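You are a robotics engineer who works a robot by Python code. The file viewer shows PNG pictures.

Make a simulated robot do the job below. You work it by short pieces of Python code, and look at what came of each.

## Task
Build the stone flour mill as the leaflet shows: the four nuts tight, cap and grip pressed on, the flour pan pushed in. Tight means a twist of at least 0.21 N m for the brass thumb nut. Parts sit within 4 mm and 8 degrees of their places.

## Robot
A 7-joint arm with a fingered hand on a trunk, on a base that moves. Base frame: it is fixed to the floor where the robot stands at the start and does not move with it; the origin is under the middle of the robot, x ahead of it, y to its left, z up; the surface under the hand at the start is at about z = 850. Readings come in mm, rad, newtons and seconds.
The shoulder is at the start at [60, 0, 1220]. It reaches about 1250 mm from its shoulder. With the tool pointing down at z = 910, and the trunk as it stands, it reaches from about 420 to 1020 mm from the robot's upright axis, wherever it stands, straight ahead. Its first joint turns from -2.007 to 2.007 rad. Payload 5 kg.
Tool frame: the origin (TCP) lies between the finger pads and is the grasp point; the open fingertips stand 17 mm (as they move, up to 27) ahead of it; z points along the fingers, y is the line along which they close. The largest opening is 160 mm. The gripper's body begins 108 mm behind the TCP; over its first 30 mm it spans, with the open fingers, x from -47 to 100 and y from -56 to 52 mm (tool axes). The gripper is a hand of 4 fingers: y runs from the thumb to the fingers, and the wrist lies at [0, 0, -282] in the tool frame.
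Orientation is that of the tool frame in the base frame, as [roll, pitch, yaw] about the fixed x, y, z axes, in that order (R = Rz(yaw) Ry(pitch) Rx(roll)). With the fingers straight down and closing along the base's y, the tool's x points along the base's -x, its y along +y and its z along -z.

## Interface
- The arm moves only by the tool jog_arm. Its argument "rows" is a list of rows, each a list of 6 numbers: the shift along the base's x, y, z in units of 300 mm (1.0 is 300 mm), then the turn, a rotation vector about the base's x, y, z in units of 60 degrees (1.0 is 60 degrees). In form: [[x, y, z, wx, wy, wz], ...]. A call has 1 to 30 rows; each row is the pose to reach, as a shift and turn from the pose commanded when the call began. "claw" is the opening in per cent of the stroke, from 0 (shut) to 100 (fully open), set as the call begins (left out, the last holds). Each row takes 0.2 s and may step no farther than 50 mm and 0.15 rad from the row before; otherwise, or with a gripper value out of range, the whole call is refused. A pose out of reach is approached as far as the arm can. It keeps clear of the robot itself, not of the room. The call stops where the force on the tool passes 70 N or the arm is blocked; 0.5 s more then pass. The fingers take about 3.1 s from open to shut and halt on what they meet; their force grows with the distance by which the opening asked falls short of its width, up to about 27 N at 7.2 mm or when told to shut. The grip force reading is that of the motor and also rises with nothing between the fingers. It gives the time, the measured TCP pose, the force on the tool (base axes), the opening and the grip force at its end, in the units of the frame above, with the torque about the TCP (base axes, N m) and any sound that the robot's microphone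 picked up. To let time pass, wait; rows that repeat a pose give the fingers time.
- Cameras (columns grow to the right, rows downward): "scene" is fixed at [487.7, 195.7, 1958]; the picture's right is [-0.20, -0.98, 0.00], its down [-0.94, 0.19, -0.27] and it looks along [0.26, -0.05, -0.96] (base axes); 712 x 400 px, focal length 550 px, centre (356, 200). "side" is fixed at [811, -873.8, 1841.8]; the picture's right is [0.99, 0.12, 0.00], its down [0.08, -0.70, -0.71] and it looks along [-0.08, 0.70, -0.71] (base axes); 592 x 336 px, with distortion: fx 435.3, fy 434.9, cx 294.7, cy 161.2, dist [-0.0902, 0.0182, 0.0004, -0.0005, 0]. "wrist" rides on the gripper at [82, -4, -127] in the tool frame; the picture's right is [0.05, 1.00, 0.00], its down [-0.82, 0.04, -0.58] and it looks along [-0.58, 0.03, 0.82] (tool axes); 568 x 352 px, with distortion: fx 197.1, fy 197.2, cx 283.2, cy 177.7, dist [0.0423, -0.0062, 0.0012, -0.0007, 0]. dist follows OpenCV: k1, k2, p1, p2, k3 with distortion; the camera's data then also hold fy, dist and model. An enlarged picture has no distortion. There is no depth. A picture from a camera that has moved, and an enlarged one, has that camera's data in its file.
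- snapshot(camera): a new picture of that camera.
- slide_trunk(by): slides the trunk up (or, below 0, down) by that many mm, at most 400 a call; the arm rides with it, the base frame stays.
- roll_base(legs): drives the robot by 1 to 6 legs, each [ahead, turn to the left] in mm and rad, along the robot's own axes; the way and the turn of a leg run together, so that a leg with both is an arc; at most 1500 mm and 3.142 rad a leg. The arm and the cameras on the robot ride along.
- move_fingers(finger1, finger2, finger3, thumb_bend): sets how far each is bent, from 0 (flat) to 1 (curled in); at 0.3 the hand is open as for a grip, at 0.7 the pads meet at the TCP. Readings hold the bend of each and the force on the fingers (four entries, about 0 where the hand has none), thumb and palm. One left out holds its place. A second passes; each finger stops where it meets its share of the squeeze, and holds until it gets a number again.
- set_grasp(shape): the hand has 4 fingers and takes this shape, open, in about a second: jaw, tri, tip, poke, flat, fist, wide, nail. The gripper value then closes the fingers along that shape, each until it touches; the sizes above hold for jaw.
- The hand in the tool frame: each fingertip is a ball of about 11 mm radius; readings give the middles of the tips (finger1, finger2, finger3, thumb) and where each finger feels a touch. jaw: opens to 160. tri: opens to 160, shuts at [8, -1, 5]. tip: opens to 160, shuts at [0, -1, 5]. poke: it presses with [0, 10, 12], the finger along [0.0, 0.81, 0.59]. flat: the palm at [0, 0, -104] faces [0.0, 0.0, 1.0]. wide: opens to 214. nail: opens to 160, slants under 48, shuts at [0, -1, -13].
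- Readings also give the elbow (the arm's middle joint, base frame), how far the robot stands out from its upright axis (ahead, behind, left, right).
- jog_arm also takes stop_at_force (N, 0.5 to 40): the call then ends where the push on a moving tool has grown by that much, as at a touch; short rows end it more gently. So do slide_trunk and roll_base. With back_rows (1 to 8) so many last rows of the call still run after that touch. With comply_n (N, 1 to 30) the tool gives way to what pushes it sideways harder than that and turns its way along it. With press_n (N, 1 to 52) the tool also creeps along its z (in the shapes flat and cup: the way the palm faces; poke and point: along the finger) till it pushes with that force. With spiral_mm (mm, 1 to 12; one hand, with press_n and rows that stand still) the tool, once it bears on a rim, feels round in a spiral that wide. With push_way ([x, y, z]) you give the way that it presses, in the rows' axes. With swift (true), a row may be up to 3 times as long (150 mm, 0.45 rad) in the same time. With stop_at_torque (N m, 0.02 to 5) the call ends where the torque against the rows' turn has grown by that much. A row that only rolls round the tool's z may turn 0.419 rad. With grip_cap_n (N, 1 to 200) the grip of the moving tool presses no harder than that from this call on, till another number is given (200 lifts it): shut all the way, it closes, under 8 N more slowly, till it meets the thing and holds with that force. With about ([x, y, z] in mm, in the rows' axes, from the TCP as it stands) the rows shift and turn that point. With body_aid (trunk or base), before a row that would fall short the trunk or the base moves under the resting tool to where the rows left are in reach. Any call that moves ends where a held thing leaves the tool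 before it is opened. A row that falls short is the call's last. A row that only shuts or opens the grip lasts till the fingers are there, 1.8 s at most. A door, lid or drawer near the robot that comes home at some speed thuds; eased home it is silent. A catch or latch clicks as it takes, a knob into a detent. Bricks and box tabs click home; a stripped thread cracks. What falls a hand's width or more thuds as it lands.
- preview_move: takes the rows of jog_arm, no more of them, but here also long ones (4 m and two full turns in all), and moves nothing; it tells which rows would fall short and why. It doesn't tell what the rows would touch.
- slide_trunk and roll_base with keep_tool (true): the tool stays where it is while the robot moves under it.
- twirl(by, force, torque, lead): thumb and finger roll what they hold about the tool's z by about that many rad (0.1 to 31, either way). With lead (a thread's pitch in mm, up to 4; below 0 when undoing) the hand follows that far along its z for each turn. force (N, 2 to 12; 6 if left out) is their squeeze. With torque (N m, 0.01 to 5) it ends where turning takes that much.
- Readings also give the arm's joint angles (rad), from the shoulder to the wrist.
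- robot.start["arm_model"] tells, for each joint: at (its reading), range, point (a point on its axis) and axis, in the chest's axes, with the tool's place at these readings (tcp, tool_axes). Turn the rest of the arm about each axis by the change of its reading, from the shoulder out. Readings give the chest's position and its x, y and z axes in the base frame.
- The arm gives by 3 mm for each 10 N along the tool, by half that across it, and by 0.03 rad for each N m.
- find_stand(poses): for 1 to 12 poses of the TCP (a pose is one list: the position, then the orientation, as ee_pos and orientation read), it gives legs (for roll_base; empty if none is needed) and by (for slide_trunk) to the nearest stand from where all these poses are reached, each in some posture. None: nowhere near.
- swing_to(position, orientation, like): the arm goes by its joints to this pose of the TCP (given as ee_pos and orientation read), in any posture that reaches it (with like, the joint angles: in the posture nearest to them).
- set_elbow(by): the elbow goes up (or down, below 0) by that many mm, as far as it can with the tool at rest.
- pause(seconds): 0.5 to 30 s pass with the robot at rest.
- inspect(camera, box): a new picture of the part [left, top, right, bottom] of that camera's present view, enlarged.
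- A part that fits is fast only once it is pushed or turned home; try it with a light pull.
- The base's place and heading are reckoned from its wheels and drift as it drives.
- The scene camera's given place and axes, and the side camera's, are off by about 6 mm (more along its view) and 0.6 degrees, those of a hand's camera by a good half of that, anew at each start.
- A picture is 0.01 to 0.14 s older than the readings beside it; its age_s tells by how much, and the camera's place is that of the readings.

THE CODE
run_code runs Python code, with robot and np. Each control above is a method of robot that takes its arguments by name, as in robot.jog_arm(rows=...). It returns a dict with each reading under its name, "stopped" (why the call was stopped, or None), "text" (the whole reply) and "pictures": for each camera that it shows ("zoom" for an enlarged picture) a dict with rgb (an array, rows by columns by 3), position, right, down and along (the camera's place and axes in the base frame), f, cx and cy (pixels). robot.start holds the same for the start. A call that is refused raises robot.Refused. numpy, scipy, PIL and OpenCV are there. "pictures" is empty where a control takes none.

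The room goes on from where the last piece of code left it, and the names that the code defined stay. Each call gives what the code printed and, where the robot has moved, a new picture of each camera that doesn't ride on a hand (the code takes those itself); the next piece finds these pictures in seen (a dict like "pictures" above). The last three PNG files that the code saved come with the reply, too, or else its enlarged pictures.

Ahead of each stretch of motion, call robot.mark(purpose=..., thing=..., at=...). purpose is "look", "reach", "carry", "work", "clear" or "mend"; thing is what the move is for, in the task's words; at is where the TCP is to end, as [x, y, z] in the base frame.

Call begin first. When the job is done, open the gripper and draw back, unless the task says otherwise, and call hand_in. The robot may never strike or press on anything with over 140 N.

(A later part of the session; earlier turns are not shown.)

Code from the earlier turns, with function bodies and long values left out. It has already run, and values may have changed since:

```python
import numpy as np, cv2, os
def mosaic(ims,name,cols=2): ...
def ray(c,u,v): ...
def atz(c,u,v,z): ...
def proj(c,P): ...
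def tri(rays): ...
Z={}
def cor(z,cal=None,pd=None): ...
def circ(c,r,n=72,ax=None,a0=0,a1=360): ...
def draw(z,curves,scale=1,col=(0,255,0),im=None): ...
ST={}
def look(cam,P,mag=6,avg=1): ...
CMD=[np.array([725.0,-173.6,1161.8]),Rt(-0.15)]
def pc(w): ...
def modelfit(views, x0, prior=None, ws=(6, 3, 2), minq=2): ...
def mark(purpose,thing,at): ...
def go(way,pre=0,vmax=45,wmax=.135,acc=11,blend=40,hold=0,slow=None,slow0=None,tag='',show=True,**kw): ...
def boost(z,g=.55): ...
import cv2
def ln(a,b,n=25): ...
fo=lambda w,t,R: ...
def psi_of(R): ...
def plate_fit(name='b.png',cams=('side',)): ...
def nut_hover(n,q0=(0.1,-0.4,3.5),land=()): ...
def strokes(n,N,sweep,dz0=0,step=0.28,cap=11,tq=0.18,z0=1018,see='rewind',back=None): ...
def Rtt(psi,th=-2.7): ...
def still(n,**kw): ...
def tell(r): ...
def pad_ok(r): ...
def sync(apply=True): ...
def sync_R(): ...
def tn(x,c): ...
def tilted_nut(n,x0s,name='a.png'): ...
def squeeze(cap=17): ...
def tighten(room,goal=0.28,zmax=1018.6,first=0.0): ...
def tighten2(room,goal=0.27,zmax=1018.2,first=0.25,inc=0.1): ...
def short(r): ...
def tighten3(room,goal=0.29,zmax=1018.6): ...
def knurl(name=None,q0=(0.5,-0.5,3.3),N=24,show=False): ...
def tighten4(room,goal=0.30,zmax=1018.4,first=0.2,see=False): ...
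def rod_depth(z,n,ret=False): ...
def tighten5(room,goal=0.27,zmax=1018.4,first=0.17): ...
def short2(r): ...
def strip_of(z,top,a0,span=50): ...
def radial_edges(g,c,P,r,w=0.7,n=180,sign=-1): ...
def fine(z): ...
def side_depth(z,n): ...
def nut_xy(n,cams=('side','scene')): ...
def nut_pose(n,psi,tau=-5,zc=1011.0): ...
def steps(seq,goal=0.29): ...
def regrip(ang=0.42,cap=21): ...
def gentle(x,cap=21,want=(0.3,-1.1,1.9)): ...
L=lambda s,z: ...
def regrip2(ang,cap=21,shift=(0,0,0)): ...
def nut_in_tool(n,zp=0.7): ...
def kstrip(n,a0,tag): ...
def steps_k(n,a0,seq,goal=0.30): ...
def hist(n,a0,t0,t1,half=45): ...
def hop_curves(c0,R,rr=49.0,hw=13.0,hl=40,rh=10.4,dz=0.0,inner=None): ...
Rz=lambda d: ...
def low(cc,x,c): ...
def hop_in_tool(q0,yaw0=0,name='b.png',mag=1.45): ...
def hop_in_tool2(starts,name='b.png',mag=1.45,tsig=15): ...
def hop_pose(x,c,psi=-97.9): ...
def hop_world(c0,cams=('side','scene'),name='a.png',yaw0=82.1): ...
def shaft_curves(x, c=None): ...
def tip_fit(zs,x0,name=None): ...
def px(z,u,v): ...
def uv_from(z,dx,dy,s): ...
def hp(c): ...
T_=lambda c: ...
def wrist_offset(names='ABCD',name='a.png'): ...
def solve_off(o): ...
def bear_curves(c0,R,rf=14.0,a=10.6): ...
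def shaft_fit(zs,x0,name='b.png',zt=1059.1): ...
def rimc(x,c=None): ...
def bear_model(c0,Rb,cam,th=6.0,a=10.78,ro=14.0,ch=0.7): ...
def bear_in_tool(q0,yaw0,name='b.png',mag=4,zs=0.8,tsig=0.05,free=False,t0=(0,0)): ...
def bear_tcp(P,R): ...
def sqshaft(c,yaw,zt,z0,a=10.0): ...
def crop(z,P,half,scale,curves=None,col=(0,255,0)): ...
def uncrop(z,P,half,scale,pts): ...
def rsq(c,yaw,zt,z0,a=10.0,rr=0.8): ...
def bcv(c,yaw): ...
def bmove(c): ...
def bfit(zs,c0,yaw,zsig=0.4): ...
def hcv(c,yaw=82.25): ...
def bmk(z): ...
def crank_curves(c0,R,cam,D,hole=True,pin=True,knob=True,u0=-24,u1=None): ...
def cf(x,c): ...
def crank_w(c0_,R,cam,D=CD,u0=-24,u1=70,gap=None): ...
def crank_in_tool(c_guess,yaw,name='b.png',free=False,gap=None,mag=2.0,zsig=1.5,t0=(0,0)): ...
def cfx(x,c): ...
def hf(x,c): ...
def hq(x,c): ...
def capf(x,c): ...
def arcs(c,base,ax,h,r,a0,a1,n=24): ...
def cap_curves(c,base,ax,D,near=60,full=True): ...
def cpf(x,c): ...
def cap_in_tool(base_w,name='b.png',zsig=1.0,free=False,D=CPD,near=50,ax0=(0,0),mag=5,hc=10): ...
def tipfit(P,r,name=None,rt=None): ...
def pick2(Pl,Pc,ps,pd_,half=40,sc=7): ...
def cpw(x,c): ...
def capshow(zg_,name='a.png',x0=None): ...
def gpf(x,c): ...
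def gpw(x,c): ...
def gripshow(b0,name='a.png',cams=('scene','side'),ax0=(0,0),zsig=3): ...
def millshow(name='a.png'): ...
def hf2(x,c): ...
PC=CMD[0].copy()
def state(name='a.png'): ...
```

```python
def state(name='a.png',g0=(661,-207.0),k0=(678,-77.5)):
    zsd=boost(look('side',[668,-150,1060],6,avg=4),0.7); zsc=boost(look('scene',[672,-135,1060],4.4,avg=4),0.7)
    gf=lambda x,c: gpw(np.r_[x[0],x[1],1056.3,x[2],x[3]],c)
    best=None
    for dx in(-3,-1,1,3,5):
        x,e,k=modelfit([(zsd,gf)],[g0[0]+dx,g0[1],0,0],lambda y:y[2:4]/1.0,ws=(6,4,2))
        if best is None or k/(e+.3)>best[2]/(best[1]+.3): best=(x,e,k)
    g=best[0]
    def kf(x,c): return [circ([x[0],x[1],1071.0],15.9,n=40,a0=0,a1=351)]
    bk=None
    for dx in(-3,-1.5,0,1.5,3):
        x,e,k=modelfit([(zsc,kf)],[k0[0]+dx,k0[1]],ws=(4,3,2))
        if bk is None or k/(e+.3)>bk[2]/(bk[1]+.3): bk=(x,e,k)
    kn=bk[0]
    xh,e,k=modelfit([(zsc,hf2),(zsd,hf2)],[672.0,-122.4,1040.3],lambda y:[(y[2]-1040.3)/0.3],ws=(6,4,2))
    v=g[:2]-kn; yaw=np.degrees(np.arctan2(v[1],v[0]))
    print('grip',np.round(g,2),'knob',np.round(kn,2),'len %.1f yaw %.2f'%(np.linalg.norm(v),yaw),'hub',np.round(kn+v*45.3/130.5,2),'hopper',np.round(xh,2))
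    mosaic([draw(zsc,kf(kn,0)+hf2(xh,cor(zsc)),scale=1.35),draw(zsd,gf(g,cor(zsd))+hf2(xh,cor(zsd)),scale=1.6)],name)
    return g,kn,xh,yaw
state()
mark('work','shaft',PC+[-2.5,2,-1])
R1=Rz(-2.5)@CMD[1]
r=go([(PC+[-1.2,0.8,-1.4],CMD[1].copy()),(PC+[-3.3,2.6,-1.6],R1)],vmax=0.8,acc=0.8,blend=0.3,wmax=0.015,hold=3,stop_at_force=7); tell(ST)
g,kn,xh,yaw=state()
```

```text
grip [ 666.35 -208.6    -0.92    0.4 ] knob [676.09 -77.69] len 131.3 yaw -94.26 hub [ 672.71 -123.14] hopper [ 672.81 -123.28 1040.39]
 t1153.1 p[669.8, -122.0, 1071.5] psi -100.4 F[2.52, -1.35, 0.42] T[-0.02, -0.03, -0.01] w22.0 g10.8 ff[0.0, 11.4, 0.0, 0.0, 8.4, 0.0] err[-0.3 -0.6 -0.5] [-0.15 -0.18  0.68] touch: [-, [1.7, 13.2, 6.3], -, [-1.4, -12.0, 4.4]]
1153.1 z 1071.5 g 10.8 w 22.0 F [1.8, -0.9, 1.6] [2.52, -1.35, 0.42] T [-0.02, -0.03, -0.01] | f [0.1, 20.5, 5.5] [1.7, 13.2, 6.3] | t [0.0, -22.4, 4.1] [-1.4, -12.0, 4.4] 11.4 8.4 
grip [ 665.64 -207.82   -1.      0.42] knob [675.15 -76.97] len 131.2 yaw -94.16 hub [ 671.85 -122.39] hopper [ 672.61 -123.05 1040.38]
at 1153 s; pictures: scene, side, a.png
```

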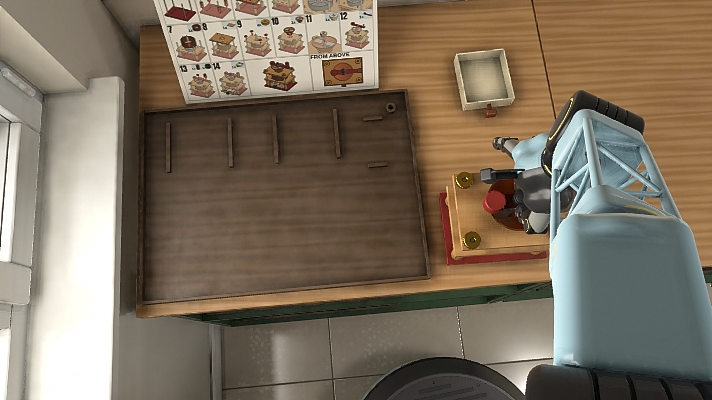

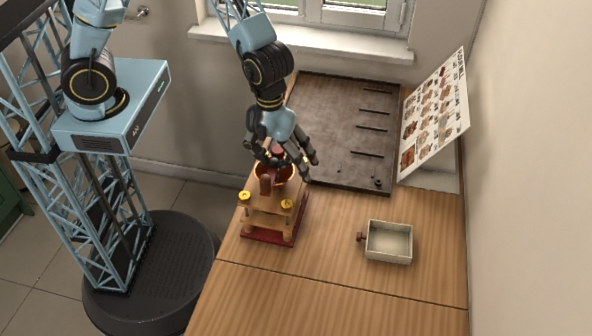

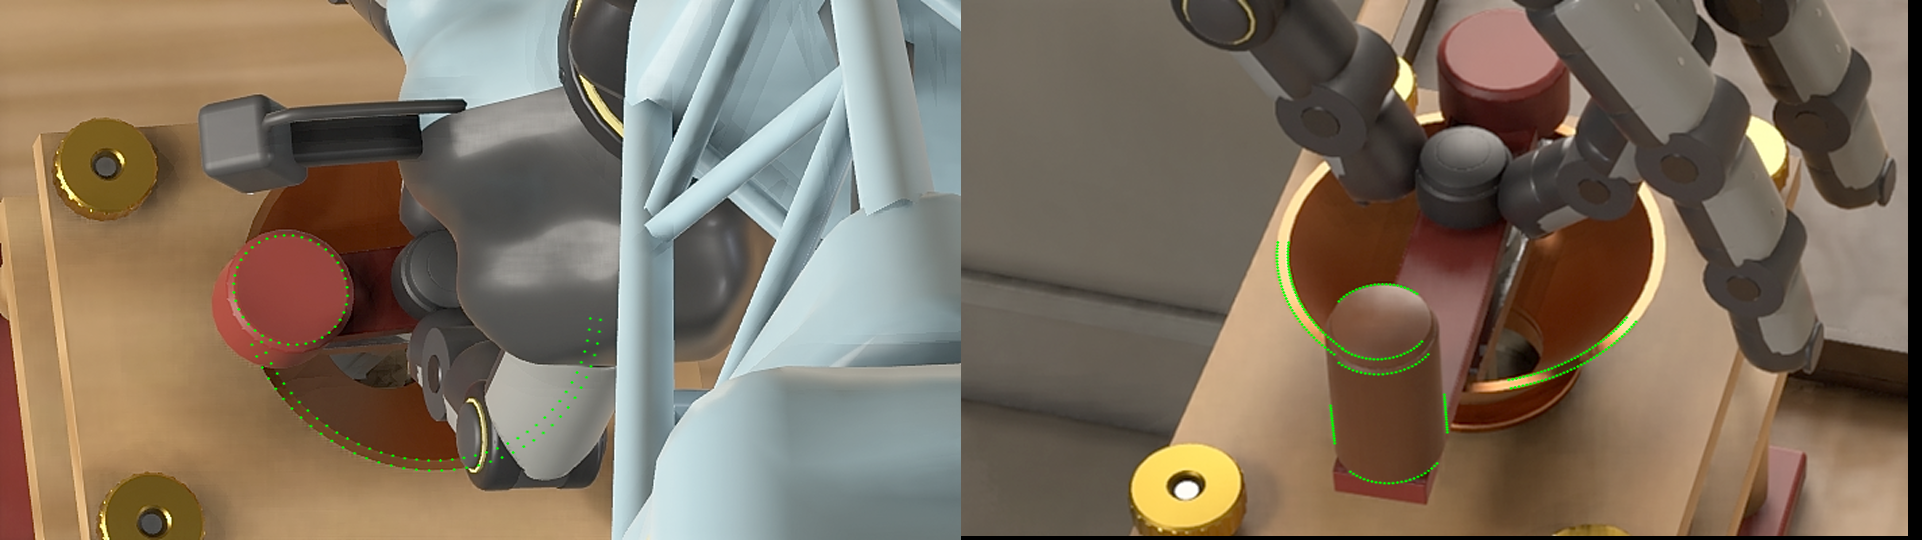

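```python
R1=Rz(-6)@CMD[1]
r=go([(PC+[-3.8,3.2,-1.8],R1)],vmax=0.8,acc=0.8,wmax=0.025,hold=3,stop_at_force=7); tell(ST)
g,kn,xh,yaw=state(g0=(663,-207.5),k0=(676.5,-77))
```

```text
t1154.9 p[669.1, -121.8, 1070.6] psi -106.6 F[2.28, -1.84, -0.2] T[-0.02, -0.04, 0.02] w22.0 g10.4 ff[0.2, 11.1, 0.0, 0.1, 8.5, 0.0] err[-0.5 -1.  -1.2] [-0.21 -0.09  0.5 ] touch: [-, [0.7, 12.9, 6.6], -, [-0.8, -11.5, 3.1]]
1154.9 z 1070.6 g 10.4 w 22.0 F [2.6, -2.0, 0.3] [2.28, -1.84, -0.2] T [-0.02, -0.04, 0.02] | f [0.1, 20.5, 5.5] [0.7, 12.9, 6.6] | t [0.6, -20.8, 4.5] [-0.8, -11.5, 3.1] 11.1 8.5 
grip [ 659.82 -206.49   -0.98    0.37] knob [676.43 -76.38] len 131.2 yaw -97.28 hub [ 670.67 -121.54] hopper [ 671.71 -122.3  1040.42]
at 1155 s; pictures: scene, side, a.png
```

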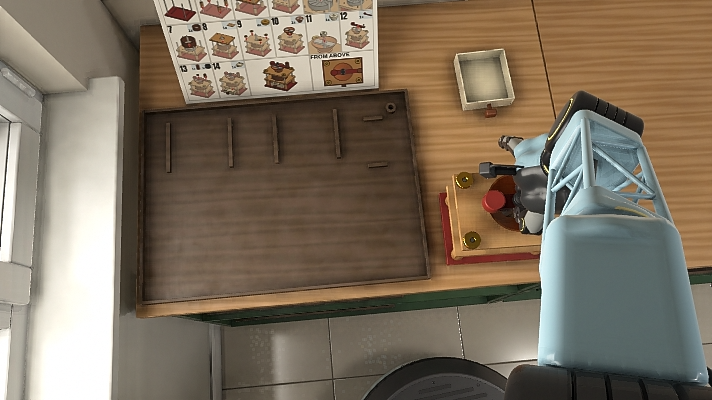

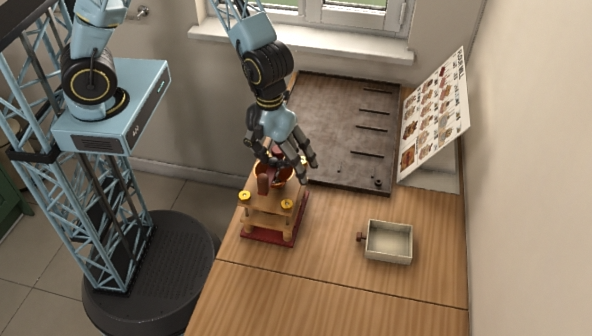

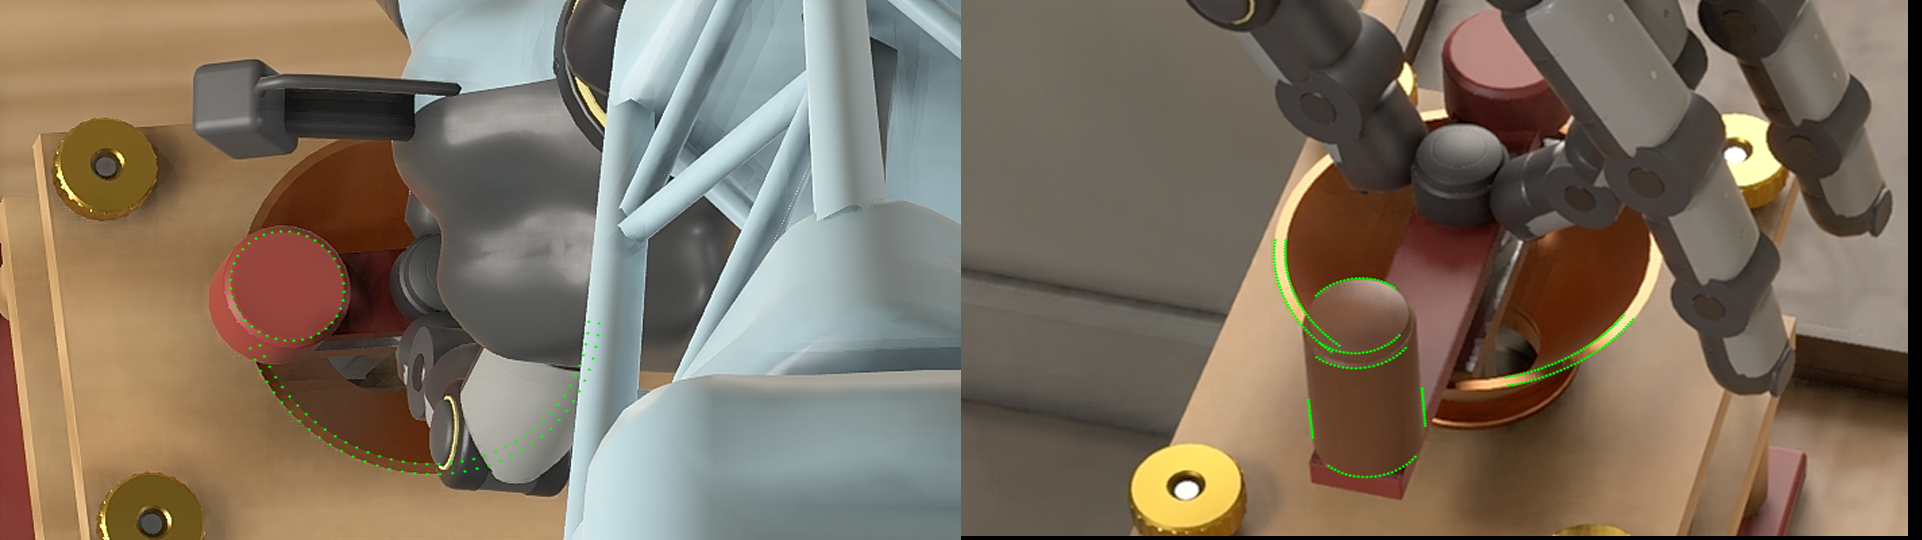

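```python
r=go([(PC+[-2.3,2.2,-3.0],CMD[1].copy())],vmax=0.9,acc=0.9,hold=2,show=False); tell(ST)
mark('clear','cap',CMD[0]+[0,0,55])
r=go([(CMD[0]+[0,0,1.0],CMD[1].copy())],hold=2,claw=pc(42),show=False); tell(ST)
r=go([(CMD[0]+[0,0,62],CMD[1].copy())],vmax=22,acc=8,hold=0,show=False); tell(ST)
g,kn,xh,yaw=state(g0=(660,-206.5),k0=(677,-76.5),name='b.png')
xb_=capshow(1058.3)
```

```text
1156.0 z 1071.1 g 10.6 w 22.0 F [-0.3, -0.5, 2.8] [0.13, -0.62, 2.87] T [0.0, -0.05, 0.03] | f [-0.2, 21.2, 5.1] [0.8, 12.7, 5.9] | t [0.6, -22.5, 3.9] [-1.0, -11.0, 4.4] 10.3 10.3 
1158.0 z 1071.0 g 0.0 w 43.5 F [-0.4, 0.3, -0.1] [-0.06, 0.06, 0.06] T [-0.03, 0.04, 0.0] | f [0.4, 32.1, 6.5] [0.8, 12.7, 5.9] | t [-0.1, -33.4, 4.3] [-1.0, -11.0, 4.4] 0.0 0.1 
1159.5 z 1133.9 g 0.1 w 43.5 F [0.2, -0.5, 0.1] [-0.06, 0.06, 0.06] T [-0.01, 0.0, 0.0] | f [0.4, 32.1, 6.5] [0.8, 12.7, 5.9] | t [-0.1, -33.4, 4.3] [-1.0, -11.0, 4.4] 0.1 0.1 
grip [ 659.3  -206.42   -0.79    0.3 ] knob [676.9  -76.43] len 131.2 yaw -97.71 hub [ 670.79 -121.55] hopper [ 671.77 -122.24 1040.45]
cap base [ 672.01 -123.09 1054.39   -1.48    0.43] e 0.30 140
at 1159 s; pictures: scene, side, b.png, a.png
```

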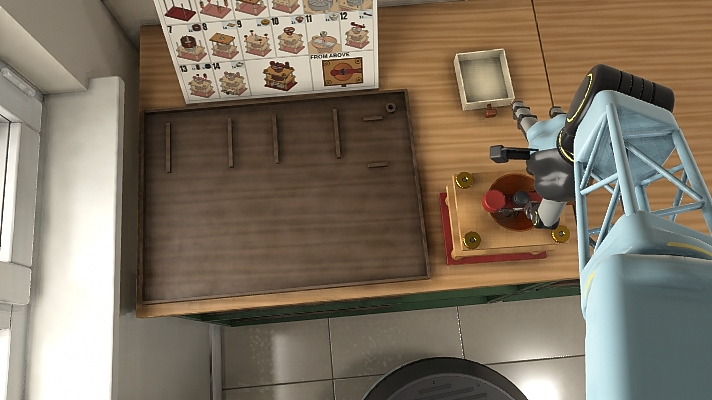

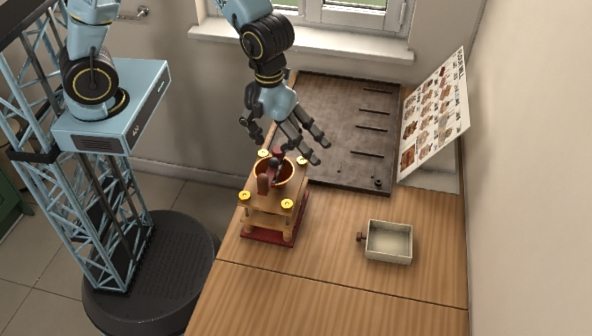

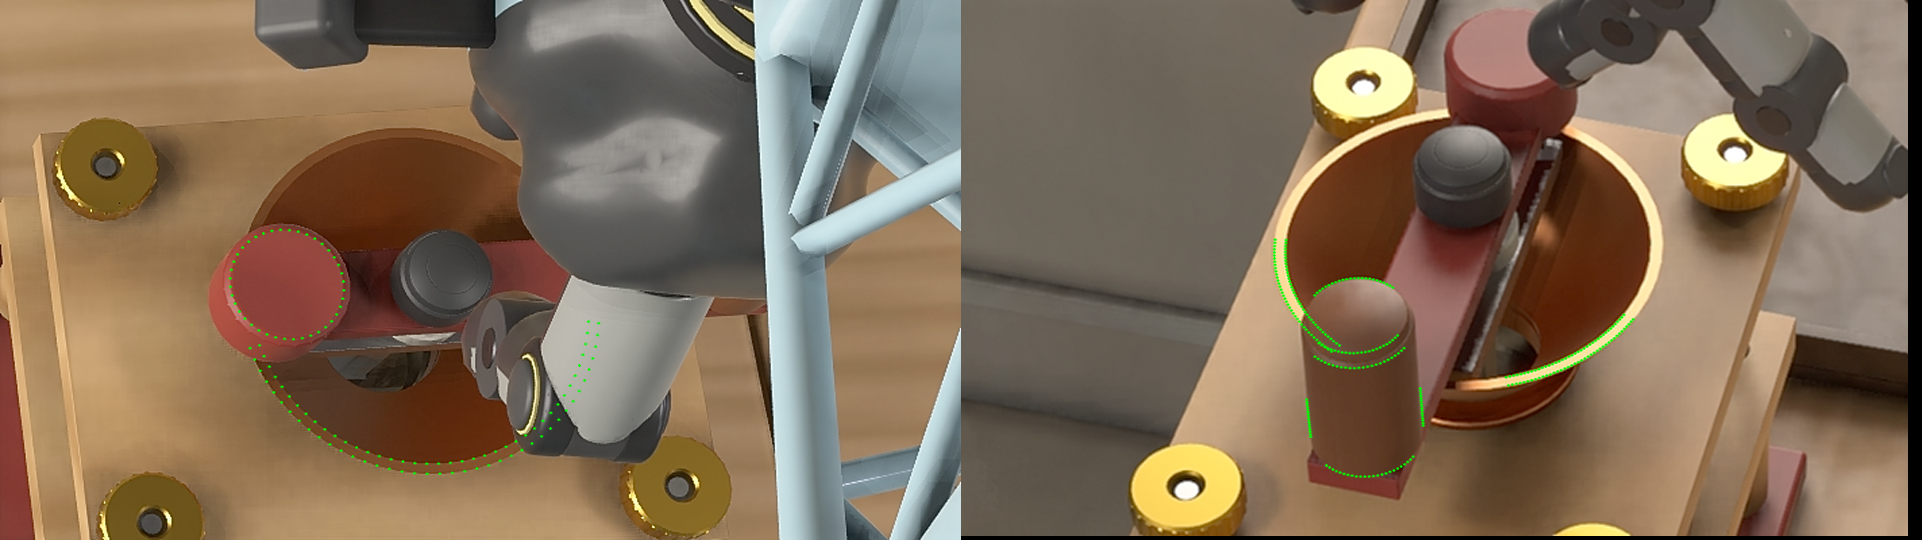

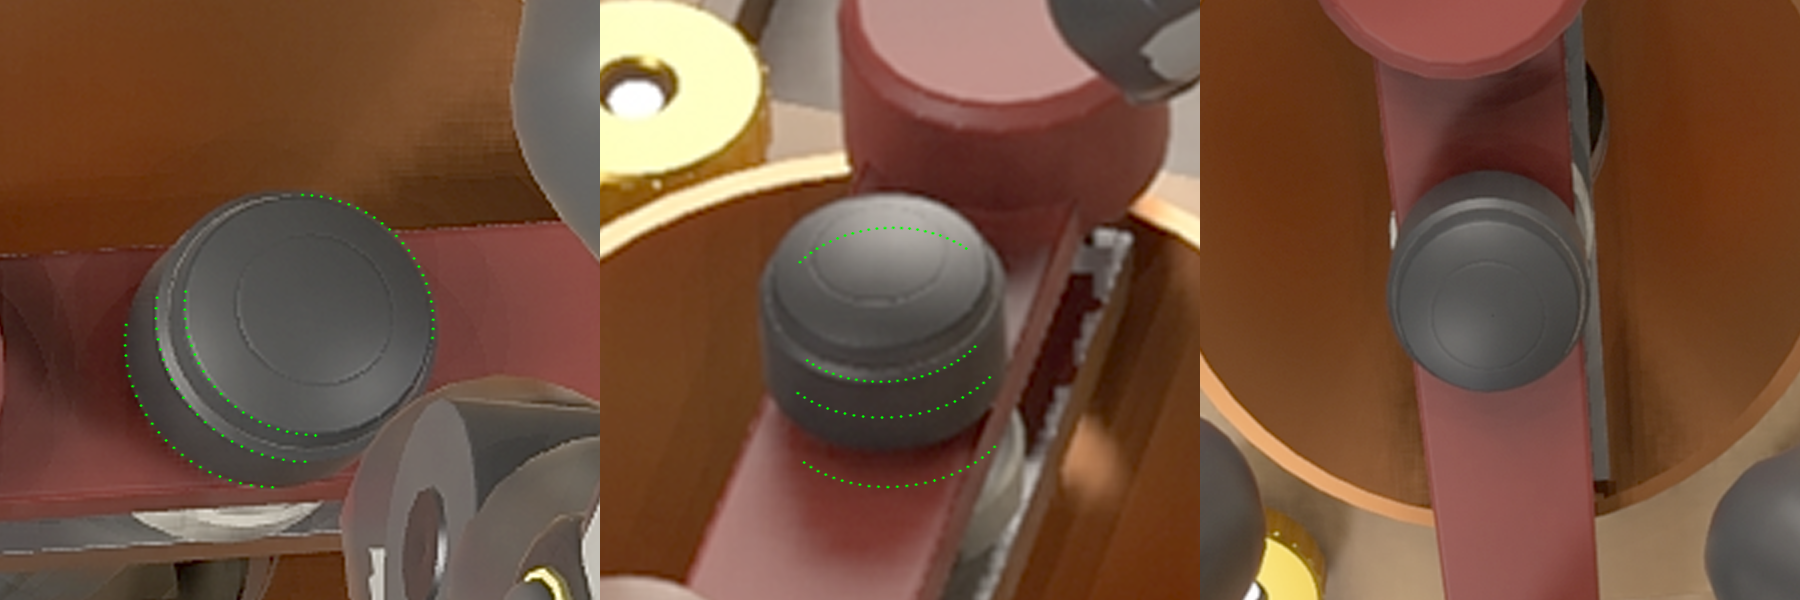

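```python
def capfit(b0=(671,-121.7,1058.3)):
    zs2=[boost(look('scene',[671.5,-122,1066],6,avg=4),0.6),boost(look('side',[671.5,-122,1066],6,avg=4),0.6)]
    x,e,k=modelfit([(z,cpw) for z in zs2],[*b0,0,0],lambda y:y[3:5]/3,ws=(5,3,2)); print('cap base',np.round(x,2),'e %.2f'%e,k)
    return x,zs2
xcap2,zs2=capfit()
def barf(x,c):
    R=Rz(x[2]); s=1 if c['cam']=='scene' else -1
    c0_=np.array([x[0],x[1],1040.0])
    rng=[(-30,-16),(16,32)] if c['cam']=='scene' else [(-38,-16),(16,40)]
    return [ln(c0_+R@[a,s*14.26,0],c0_+R@[b,s*14.26,0],20) for a,b in rng]
xbar,e,k=modelfit([(z,barf) for z in zs2],[671.8,-122.2,82],lambda y:[(y[1]+122.25)/0.1],ws=(6,4,2)); print('bar',xbar,e,k)
mosaic([draw(z,barf(xbar,cor(z))+cpw(xcap2,cor(z)),scale=1.4) for z in zs2],'b.png')
zp=[boost(look('scene',[970,-188,870],5,avg=4),0.8),boost(look('side',[970,-188,870],6,avg=4),0.8),boost(look('side',[660,-150,890],4,avg=4),0.7),boost(look('scene',[640,-110,880],4,avg=4),0.7)]
mosaic([cv2.resize(z['rgb'],(980,553),interpolation=cv2.INTER_CUBIC) for z in zp],'a.png')
```

```text
cap base [ 671.19 -121.83 1058.15   -1.17    0.84] e 0.25 193
bar [ 670.85 -122.25   79.86] 0.5082637766336111 56
at 1159 s; pictures: b.png, a.png
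```

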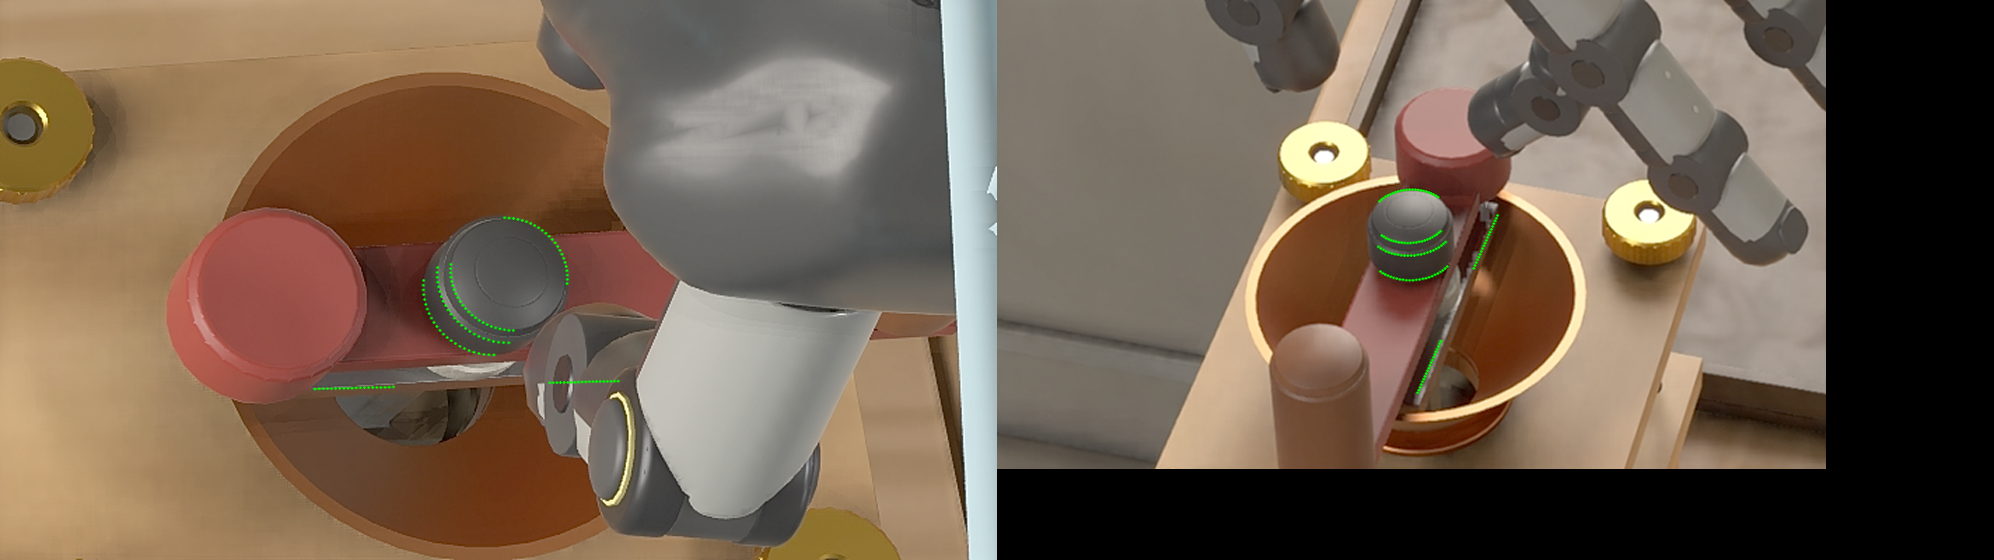

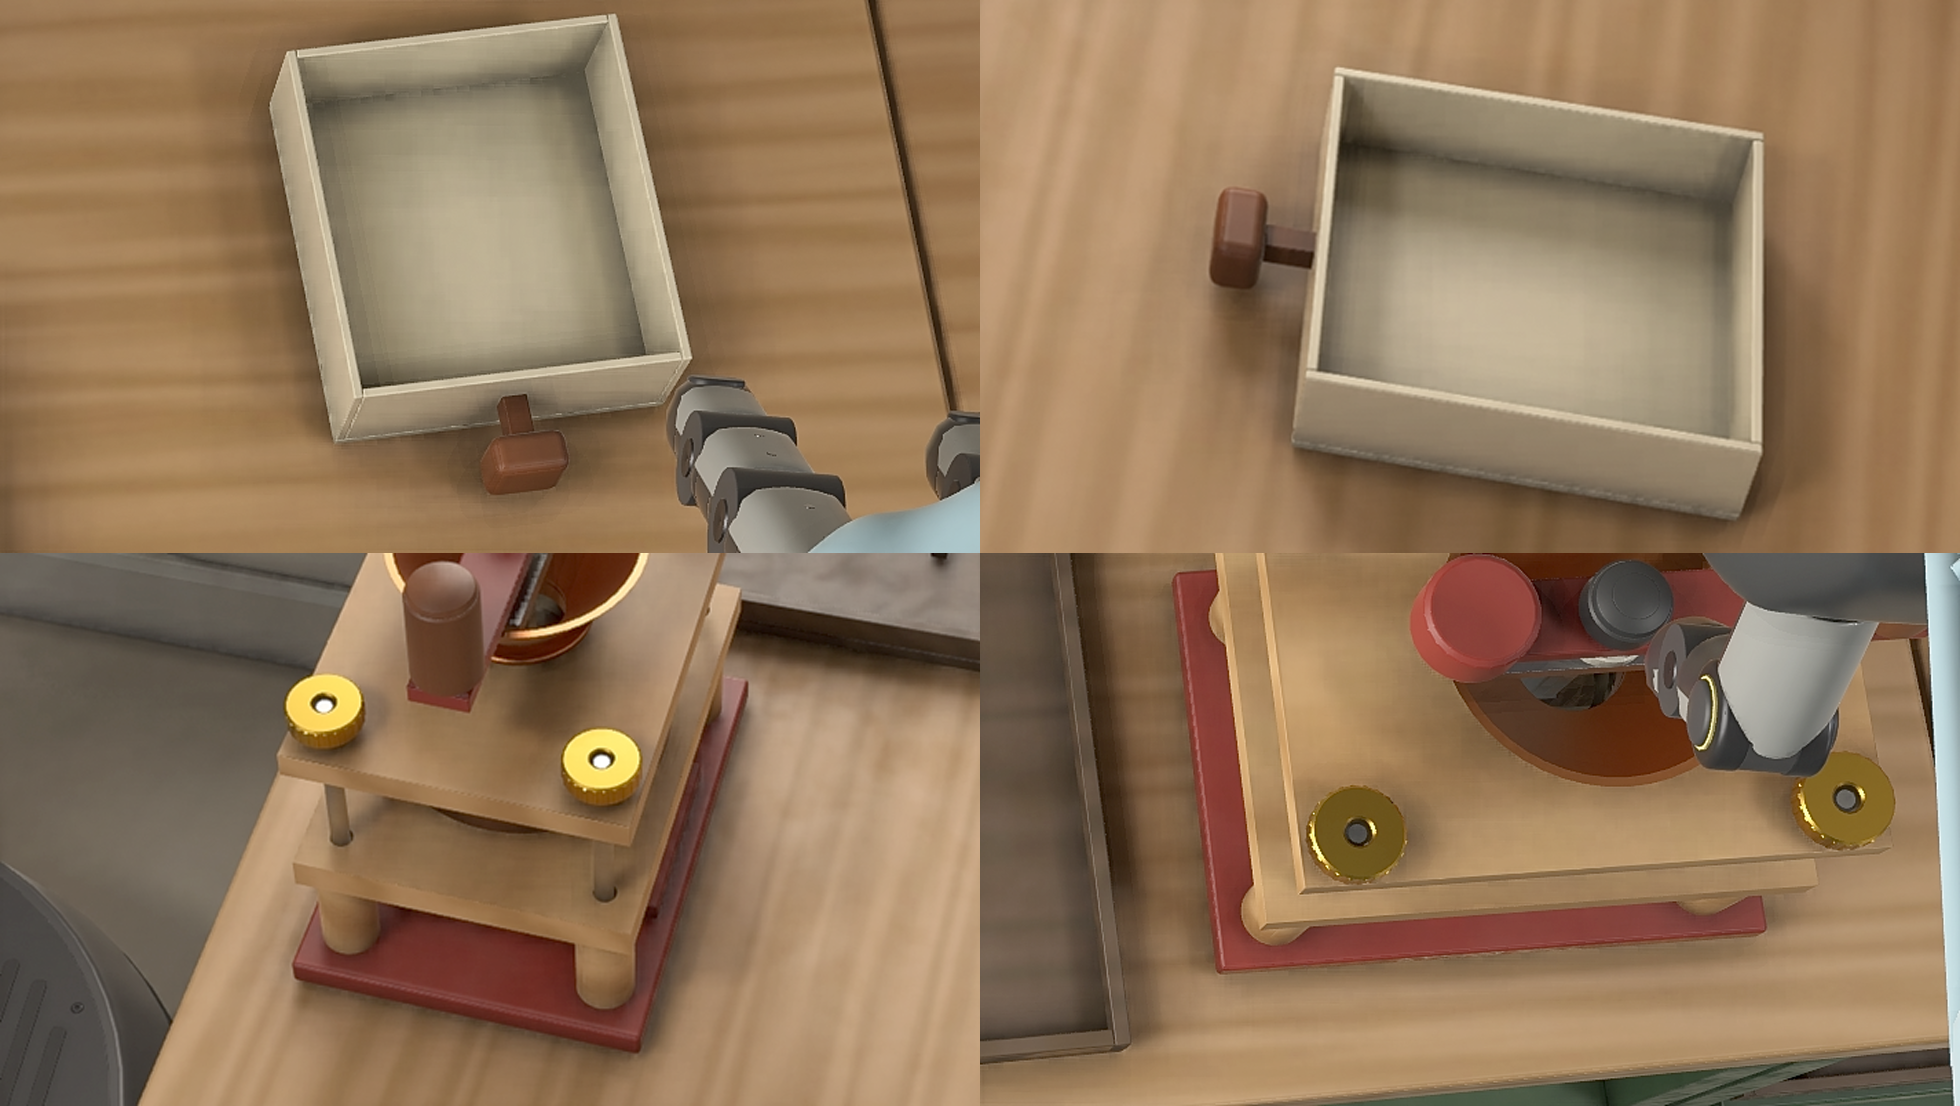

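```python
print(type(Z),len(Z)); ks=list(Z.keys()) if isinstance(Z,dict) else list(range(len(Z)))
out=[]
for k_ in ks[:400]:
    z=Z[k_]
    try:
        c=cor(z); u,v=proj(c,np.array([671.5,-121.8,866.])); H,W=z['rgb'].shape[:2]
        w_=(np.array([671.5,-121.8,866.])-c['position'])@c['along']
        if 0<u<W and 0<v<H and w_>0: out.append((k_,z['cam'],z.get('pose'),round(c['f']/w_,2),int(u),int(v)))
    except Exception as e: pass
print(out[:60])
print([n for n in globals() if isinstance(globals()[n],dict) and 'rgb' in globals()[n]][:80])
```

```text
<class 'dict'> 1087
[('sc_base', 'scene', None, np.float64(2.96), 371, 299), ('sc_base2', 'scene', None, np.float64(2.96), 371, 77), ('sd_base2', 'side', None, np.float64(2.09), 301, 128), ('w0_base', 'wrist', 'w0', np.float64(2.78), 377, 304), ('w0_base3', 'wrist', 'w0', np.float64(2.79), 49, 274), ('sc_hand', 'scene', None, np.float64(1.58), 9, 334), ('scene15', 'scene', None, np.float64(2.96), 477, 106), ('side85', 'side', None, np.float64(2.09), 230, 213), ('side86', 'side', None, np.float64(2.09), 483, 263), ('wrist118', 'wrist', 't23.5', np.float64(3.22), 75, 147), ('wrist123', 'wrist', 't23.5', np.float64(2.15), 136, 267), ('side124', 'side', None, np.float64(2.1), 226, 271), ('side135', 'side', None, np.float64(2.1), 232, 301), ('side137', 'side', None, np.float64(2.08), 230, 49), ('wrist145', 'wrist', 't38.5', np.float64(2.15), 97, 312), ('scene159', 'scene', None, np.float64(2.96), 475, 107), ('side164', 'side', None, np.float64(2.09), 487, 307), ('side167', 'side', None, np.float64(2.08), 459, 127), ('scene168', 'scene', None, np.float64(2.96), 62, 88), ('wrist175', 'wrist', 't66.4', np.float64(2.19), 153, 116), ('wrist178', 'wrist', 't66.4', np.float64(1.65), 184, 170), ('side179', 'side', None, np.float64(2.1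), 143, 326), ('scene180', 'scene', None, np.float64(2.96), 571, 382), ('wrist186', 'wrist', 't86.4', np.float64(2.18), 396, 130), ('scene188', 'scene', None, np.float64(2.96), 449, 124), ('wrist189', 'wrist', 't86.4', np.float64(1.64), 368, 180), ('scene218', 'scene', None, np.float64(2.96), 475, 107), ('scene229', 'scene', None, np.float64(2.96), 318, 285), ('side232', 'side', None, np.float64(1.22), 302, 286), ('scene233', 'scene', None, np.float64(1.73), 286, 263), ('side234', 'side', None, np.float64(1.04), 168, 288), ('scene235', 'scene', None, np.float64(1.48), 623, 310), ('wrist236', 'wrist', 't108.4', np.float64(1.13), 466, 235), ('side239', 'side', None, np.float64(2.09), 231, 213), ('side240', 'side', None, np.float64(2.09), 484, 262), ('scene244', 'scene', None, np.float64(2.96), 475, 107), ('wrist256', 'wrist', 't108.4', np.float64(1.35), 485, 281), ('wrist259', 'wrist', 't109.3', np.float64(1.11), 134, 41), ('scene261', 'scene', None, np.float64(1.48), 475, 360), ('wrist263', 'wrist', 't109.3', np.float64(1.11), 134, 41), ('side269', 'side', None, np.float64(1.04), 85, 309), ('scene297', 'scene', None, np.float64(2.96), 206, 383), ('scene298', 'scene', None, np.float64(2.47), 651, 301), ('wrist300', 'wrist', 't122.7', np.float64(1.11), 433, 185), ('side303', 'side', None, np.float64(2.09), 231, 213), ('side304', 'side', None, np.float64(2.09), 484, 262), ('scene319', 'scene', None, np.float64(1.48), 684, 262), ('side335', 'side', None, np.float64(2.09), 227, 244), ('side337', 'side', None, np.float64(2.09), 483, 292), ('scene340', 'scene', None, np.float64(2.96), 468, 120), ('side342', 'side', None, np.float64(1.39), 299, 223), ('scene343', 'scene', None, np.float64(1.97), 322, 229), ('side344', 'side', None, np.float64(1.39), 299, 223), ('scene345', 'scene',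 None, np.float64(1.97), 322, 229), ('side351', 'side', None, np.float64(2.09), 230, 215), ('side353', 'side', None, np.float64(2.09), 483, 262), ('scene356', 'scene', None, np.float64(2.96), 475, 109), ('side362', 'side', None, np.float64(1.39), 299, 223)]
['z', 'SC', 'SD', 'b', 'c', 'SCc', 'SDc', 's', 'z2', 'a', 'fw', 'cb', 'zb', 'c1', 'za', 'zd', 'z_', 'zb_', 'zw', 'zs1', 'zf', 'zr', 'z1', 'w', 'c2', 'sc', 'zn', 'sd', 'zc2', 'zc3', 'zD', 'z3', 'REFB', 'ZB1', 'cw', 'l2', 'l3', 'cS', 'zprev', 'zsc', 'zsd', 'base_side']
at 1159 s; pictures: none, as the robot has not moved
```

```python
mosaic([cv2.resize(boost(Z[k_],0.65)['rgb'],(980,int(980*Z[k_]['rgb'].shape[0]/Z[k_]['rgb'].shape[1])),interpolation=cv2.INTER_CUBIC) for k_ in ('sc_base','sc_base2','sd_base2','scene343')],'a.png')
print([(k_,Z[k_]['rgb'].shape) for k_ in ('sc_base','sc_base2','sd_base2','scene343')])
```

```text
[('sc_base', (400, 712, 3)), ('sc_base2', (400, 712, 3)), ('sd_base2', (335, 592, 3)), ('scene343', (400, 712, 3))]
at 1159 s; pictures: a.png
```

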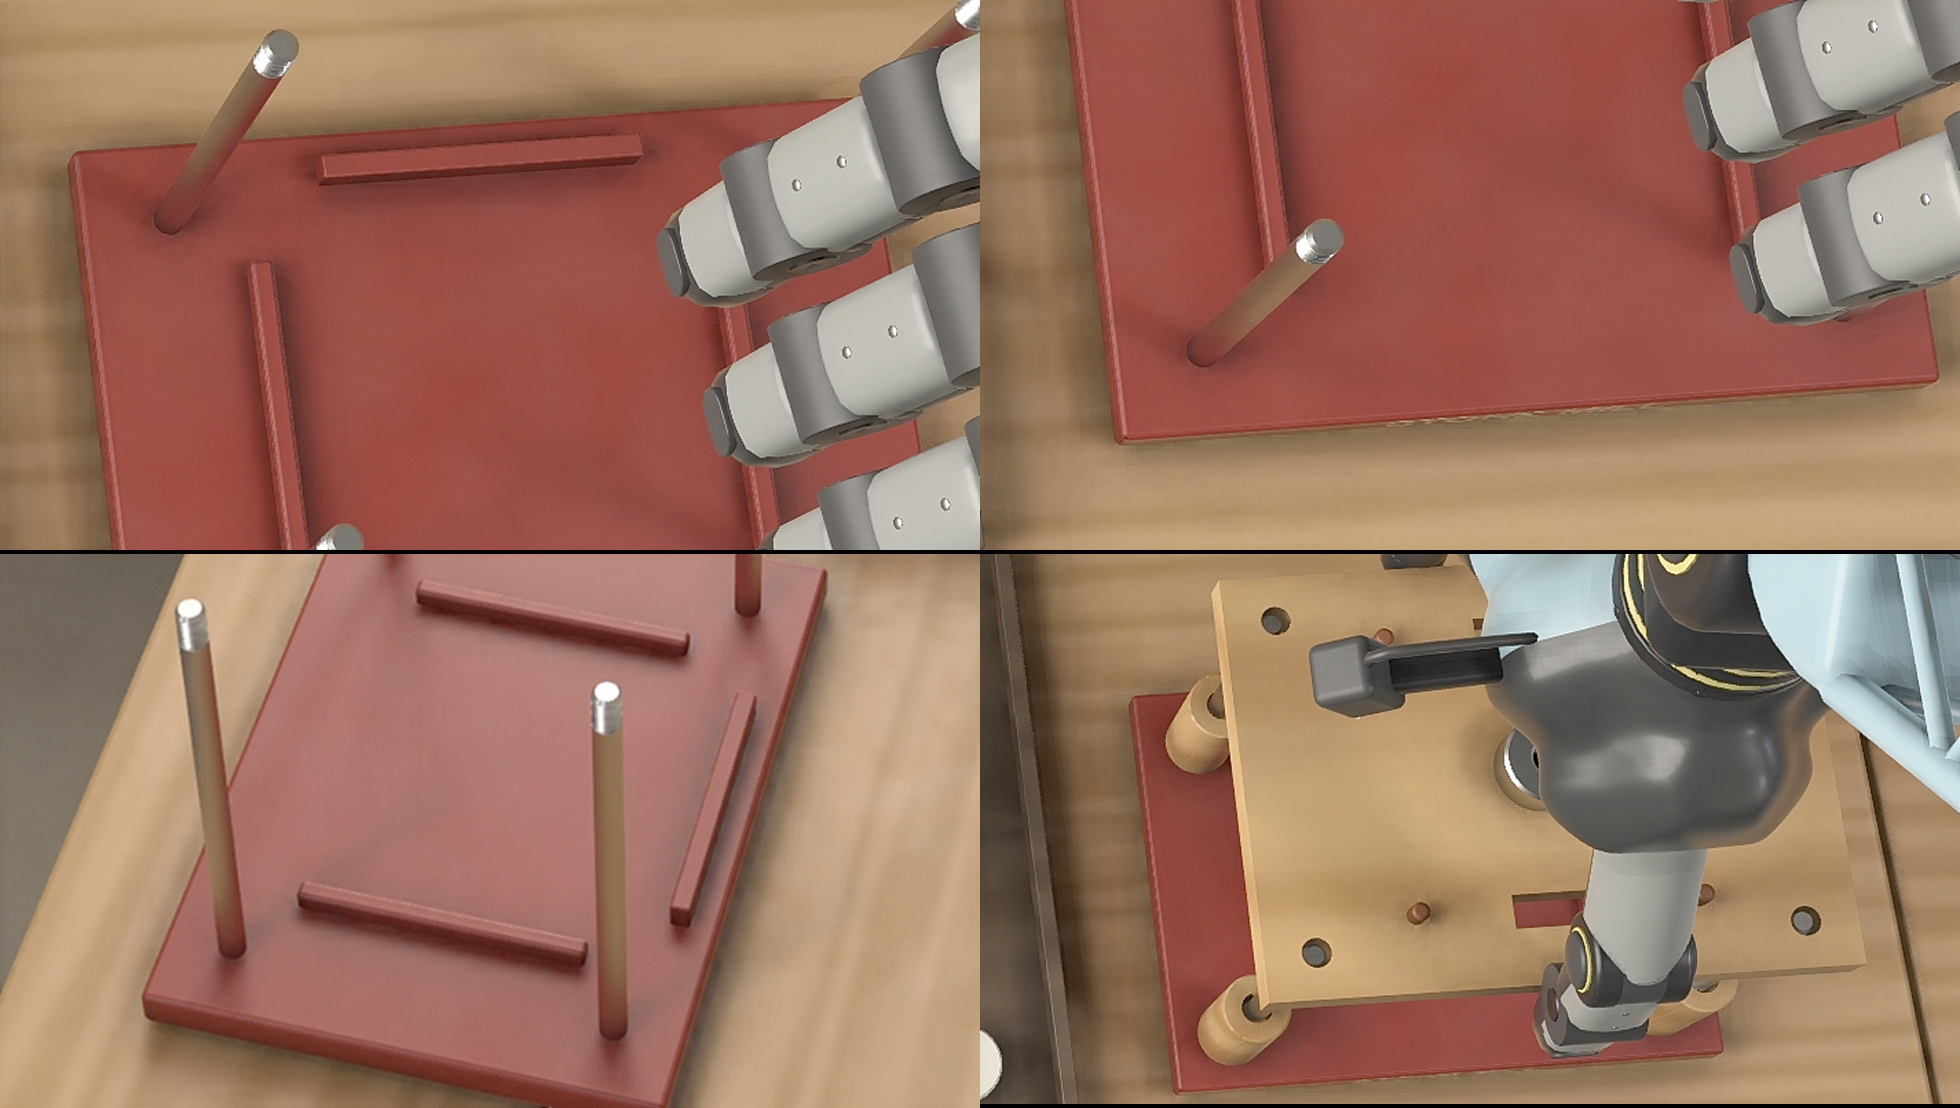

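```python
MY=-7.63; RM=Rz(MY); MC3=np.array([671.5,-121.8,0])
tom=lambda P: RM.T@(np.array(P)-MC3)
def pk(k_,pts,z_):
    z=Z[k_]; s=980/z['rgb'].shape[1]; c=cor(z)
    return [np.round(tom(atz(c,(u+.5)/s-.5,(v+.5)/s-.5,z_)),1) for u,v in pts]
def tr(k1,p1,k2,p2):
    rs=[]
    for k_,p in((k1,p1),(k2,p2)):
        z=Z[k_]; s=980/z['rgb'].shape[1]; rs.append(ray(cor(z),(p[0]+.5)/s-.5,(p[1]+.5)/s-.5))
    P,res=tri(rs); return np.round(tom(P),1),np.round(res[0],2)
print('stop',tr('sc_base',(323,158),'sd_base2',(755,142)),tr('sc_base',(641,155),'sd_base2',(671,353)),tr('sc_base',(325,177),'sd_base2',(738,139)))
print('left rail far',tr('sc_base',(252,264),'sd_base2',(690,82)),tr('sc_base',(271,262),'sd_base2',(686,90)))
print('side',pk('sd_base2',[(303,330),(300,339),(586,390),(583,398),(420,27),(417,35),(690,82),(686,90)],870))
print('base',pk('sc_base',[(77,153)],864),pk('sc_base2',[(147,435),(958,374)],864),pk('sd_base2',[(143,441),(826,14)],864))
print('rails scene',pk('sc_base',[(252,264),(271,262),(286,540),(305,540),(728,310),(746,310),(753,500),(772,500)],870))
# pan
def pan_curves(c0_,R,c,D,knob=True):
    L,W,H,t=D[:4]; T=lambda P: np.array(c0_)+np.atleast_2d(P)@R.T
    v=R.T@(c['position']-np.array(c0_)); o=[]
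    for ins in(0,t):
        a,b=L/2-ins,W/2-ins
        o+=[T(ln([-a+5,s*b,H],[a-5,s*b,H],30)) for s in(-1,1)]+[T(ln([s*a,-b+5,H],[s*a,b-5,H],30)) for s in(-1,1)]
    return o
def pf(x,c):
    R=Rz(x[2]); c0_=np.array([x[0],x[1],851.0]); D=x[3:7]; L,W,H,t=D
    o=pan_curves(c0_,R,c,D); T=lambda P: c0_+np.atleast_2d(P)@R.T
    s=1 if c['cam']=='scene' else -1
    return o+[T(ln([-L/2+5,s*W/2,x[7]],[L/2-5,s*W/2,x[7]],30))]
xpn,e,k=modelfit([(z,pf) for z in zp[:2]],[988,-188,-5,119.5,105,32.5,3,0.5],ws=(6,4,3,2)); print('pan',np.round(xpn,2),e,k)
mosaic([draw(z,pf(xpn,cor(z)),scale=sc_) for z,sc_ in zip(zp[:2],(2.2,2.6))],'a.png',cols=1)
```

```text
stop (array([ 66.3,  39.3, 872. ]), np.float64(0.05)) (array([ 61.4, -39.6, 871.6]), np.float64(0.1)) (array([ 61.3,  39.4, 871.8]), np.float64(0.08))
left rail far (array([ 41.5,  59.4, 868.4]), np.float64(0.15)) (array([ 41.4,  55. , 869.8]), np.float64(0.18))
side [array([-41.3, -56.5, 870. ]), array([-41.2, -59.7, 870. ]), array([ 41.3, -56.6, 870. ]), array([ 41.2, -59.4, 870. ]), array([-41.8,  58.9, 870. ]), array([-41.7,  55.7, 870. ]), array([ 42. ,  58.2, 870. ]), array([ 41.6,  55. , 870. ])]
base [array([ 74. ,  98.6, 864. ])] [array([-73.8,  98.1, 864. ]), array([-73. , -99.5, 864. ])] [array([-74.3, -99.4, 864. ]), array([ 74. ,  99.2, 864. ])]
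rails scene [array([ 41. ,  59.7, 870. ]), array([ 41.2,  55. , 870. ]), array([-28.4,  59.9, 870. ]), array([-28.8,  55.3, 870. ]), array([ 21. , -55.7, 870. ]), array([ 20.7, -60.1, 870. ]), array([-26.7, -54.7, 870. ]), array([-27. , -59.3, 870. ])]
pan [ 988.13 -188.5    -4.46  119.95  105.89   33.31    2.78   -0.24] 0.24349276206724474 539
at 1159 s; pictures: a.png
```

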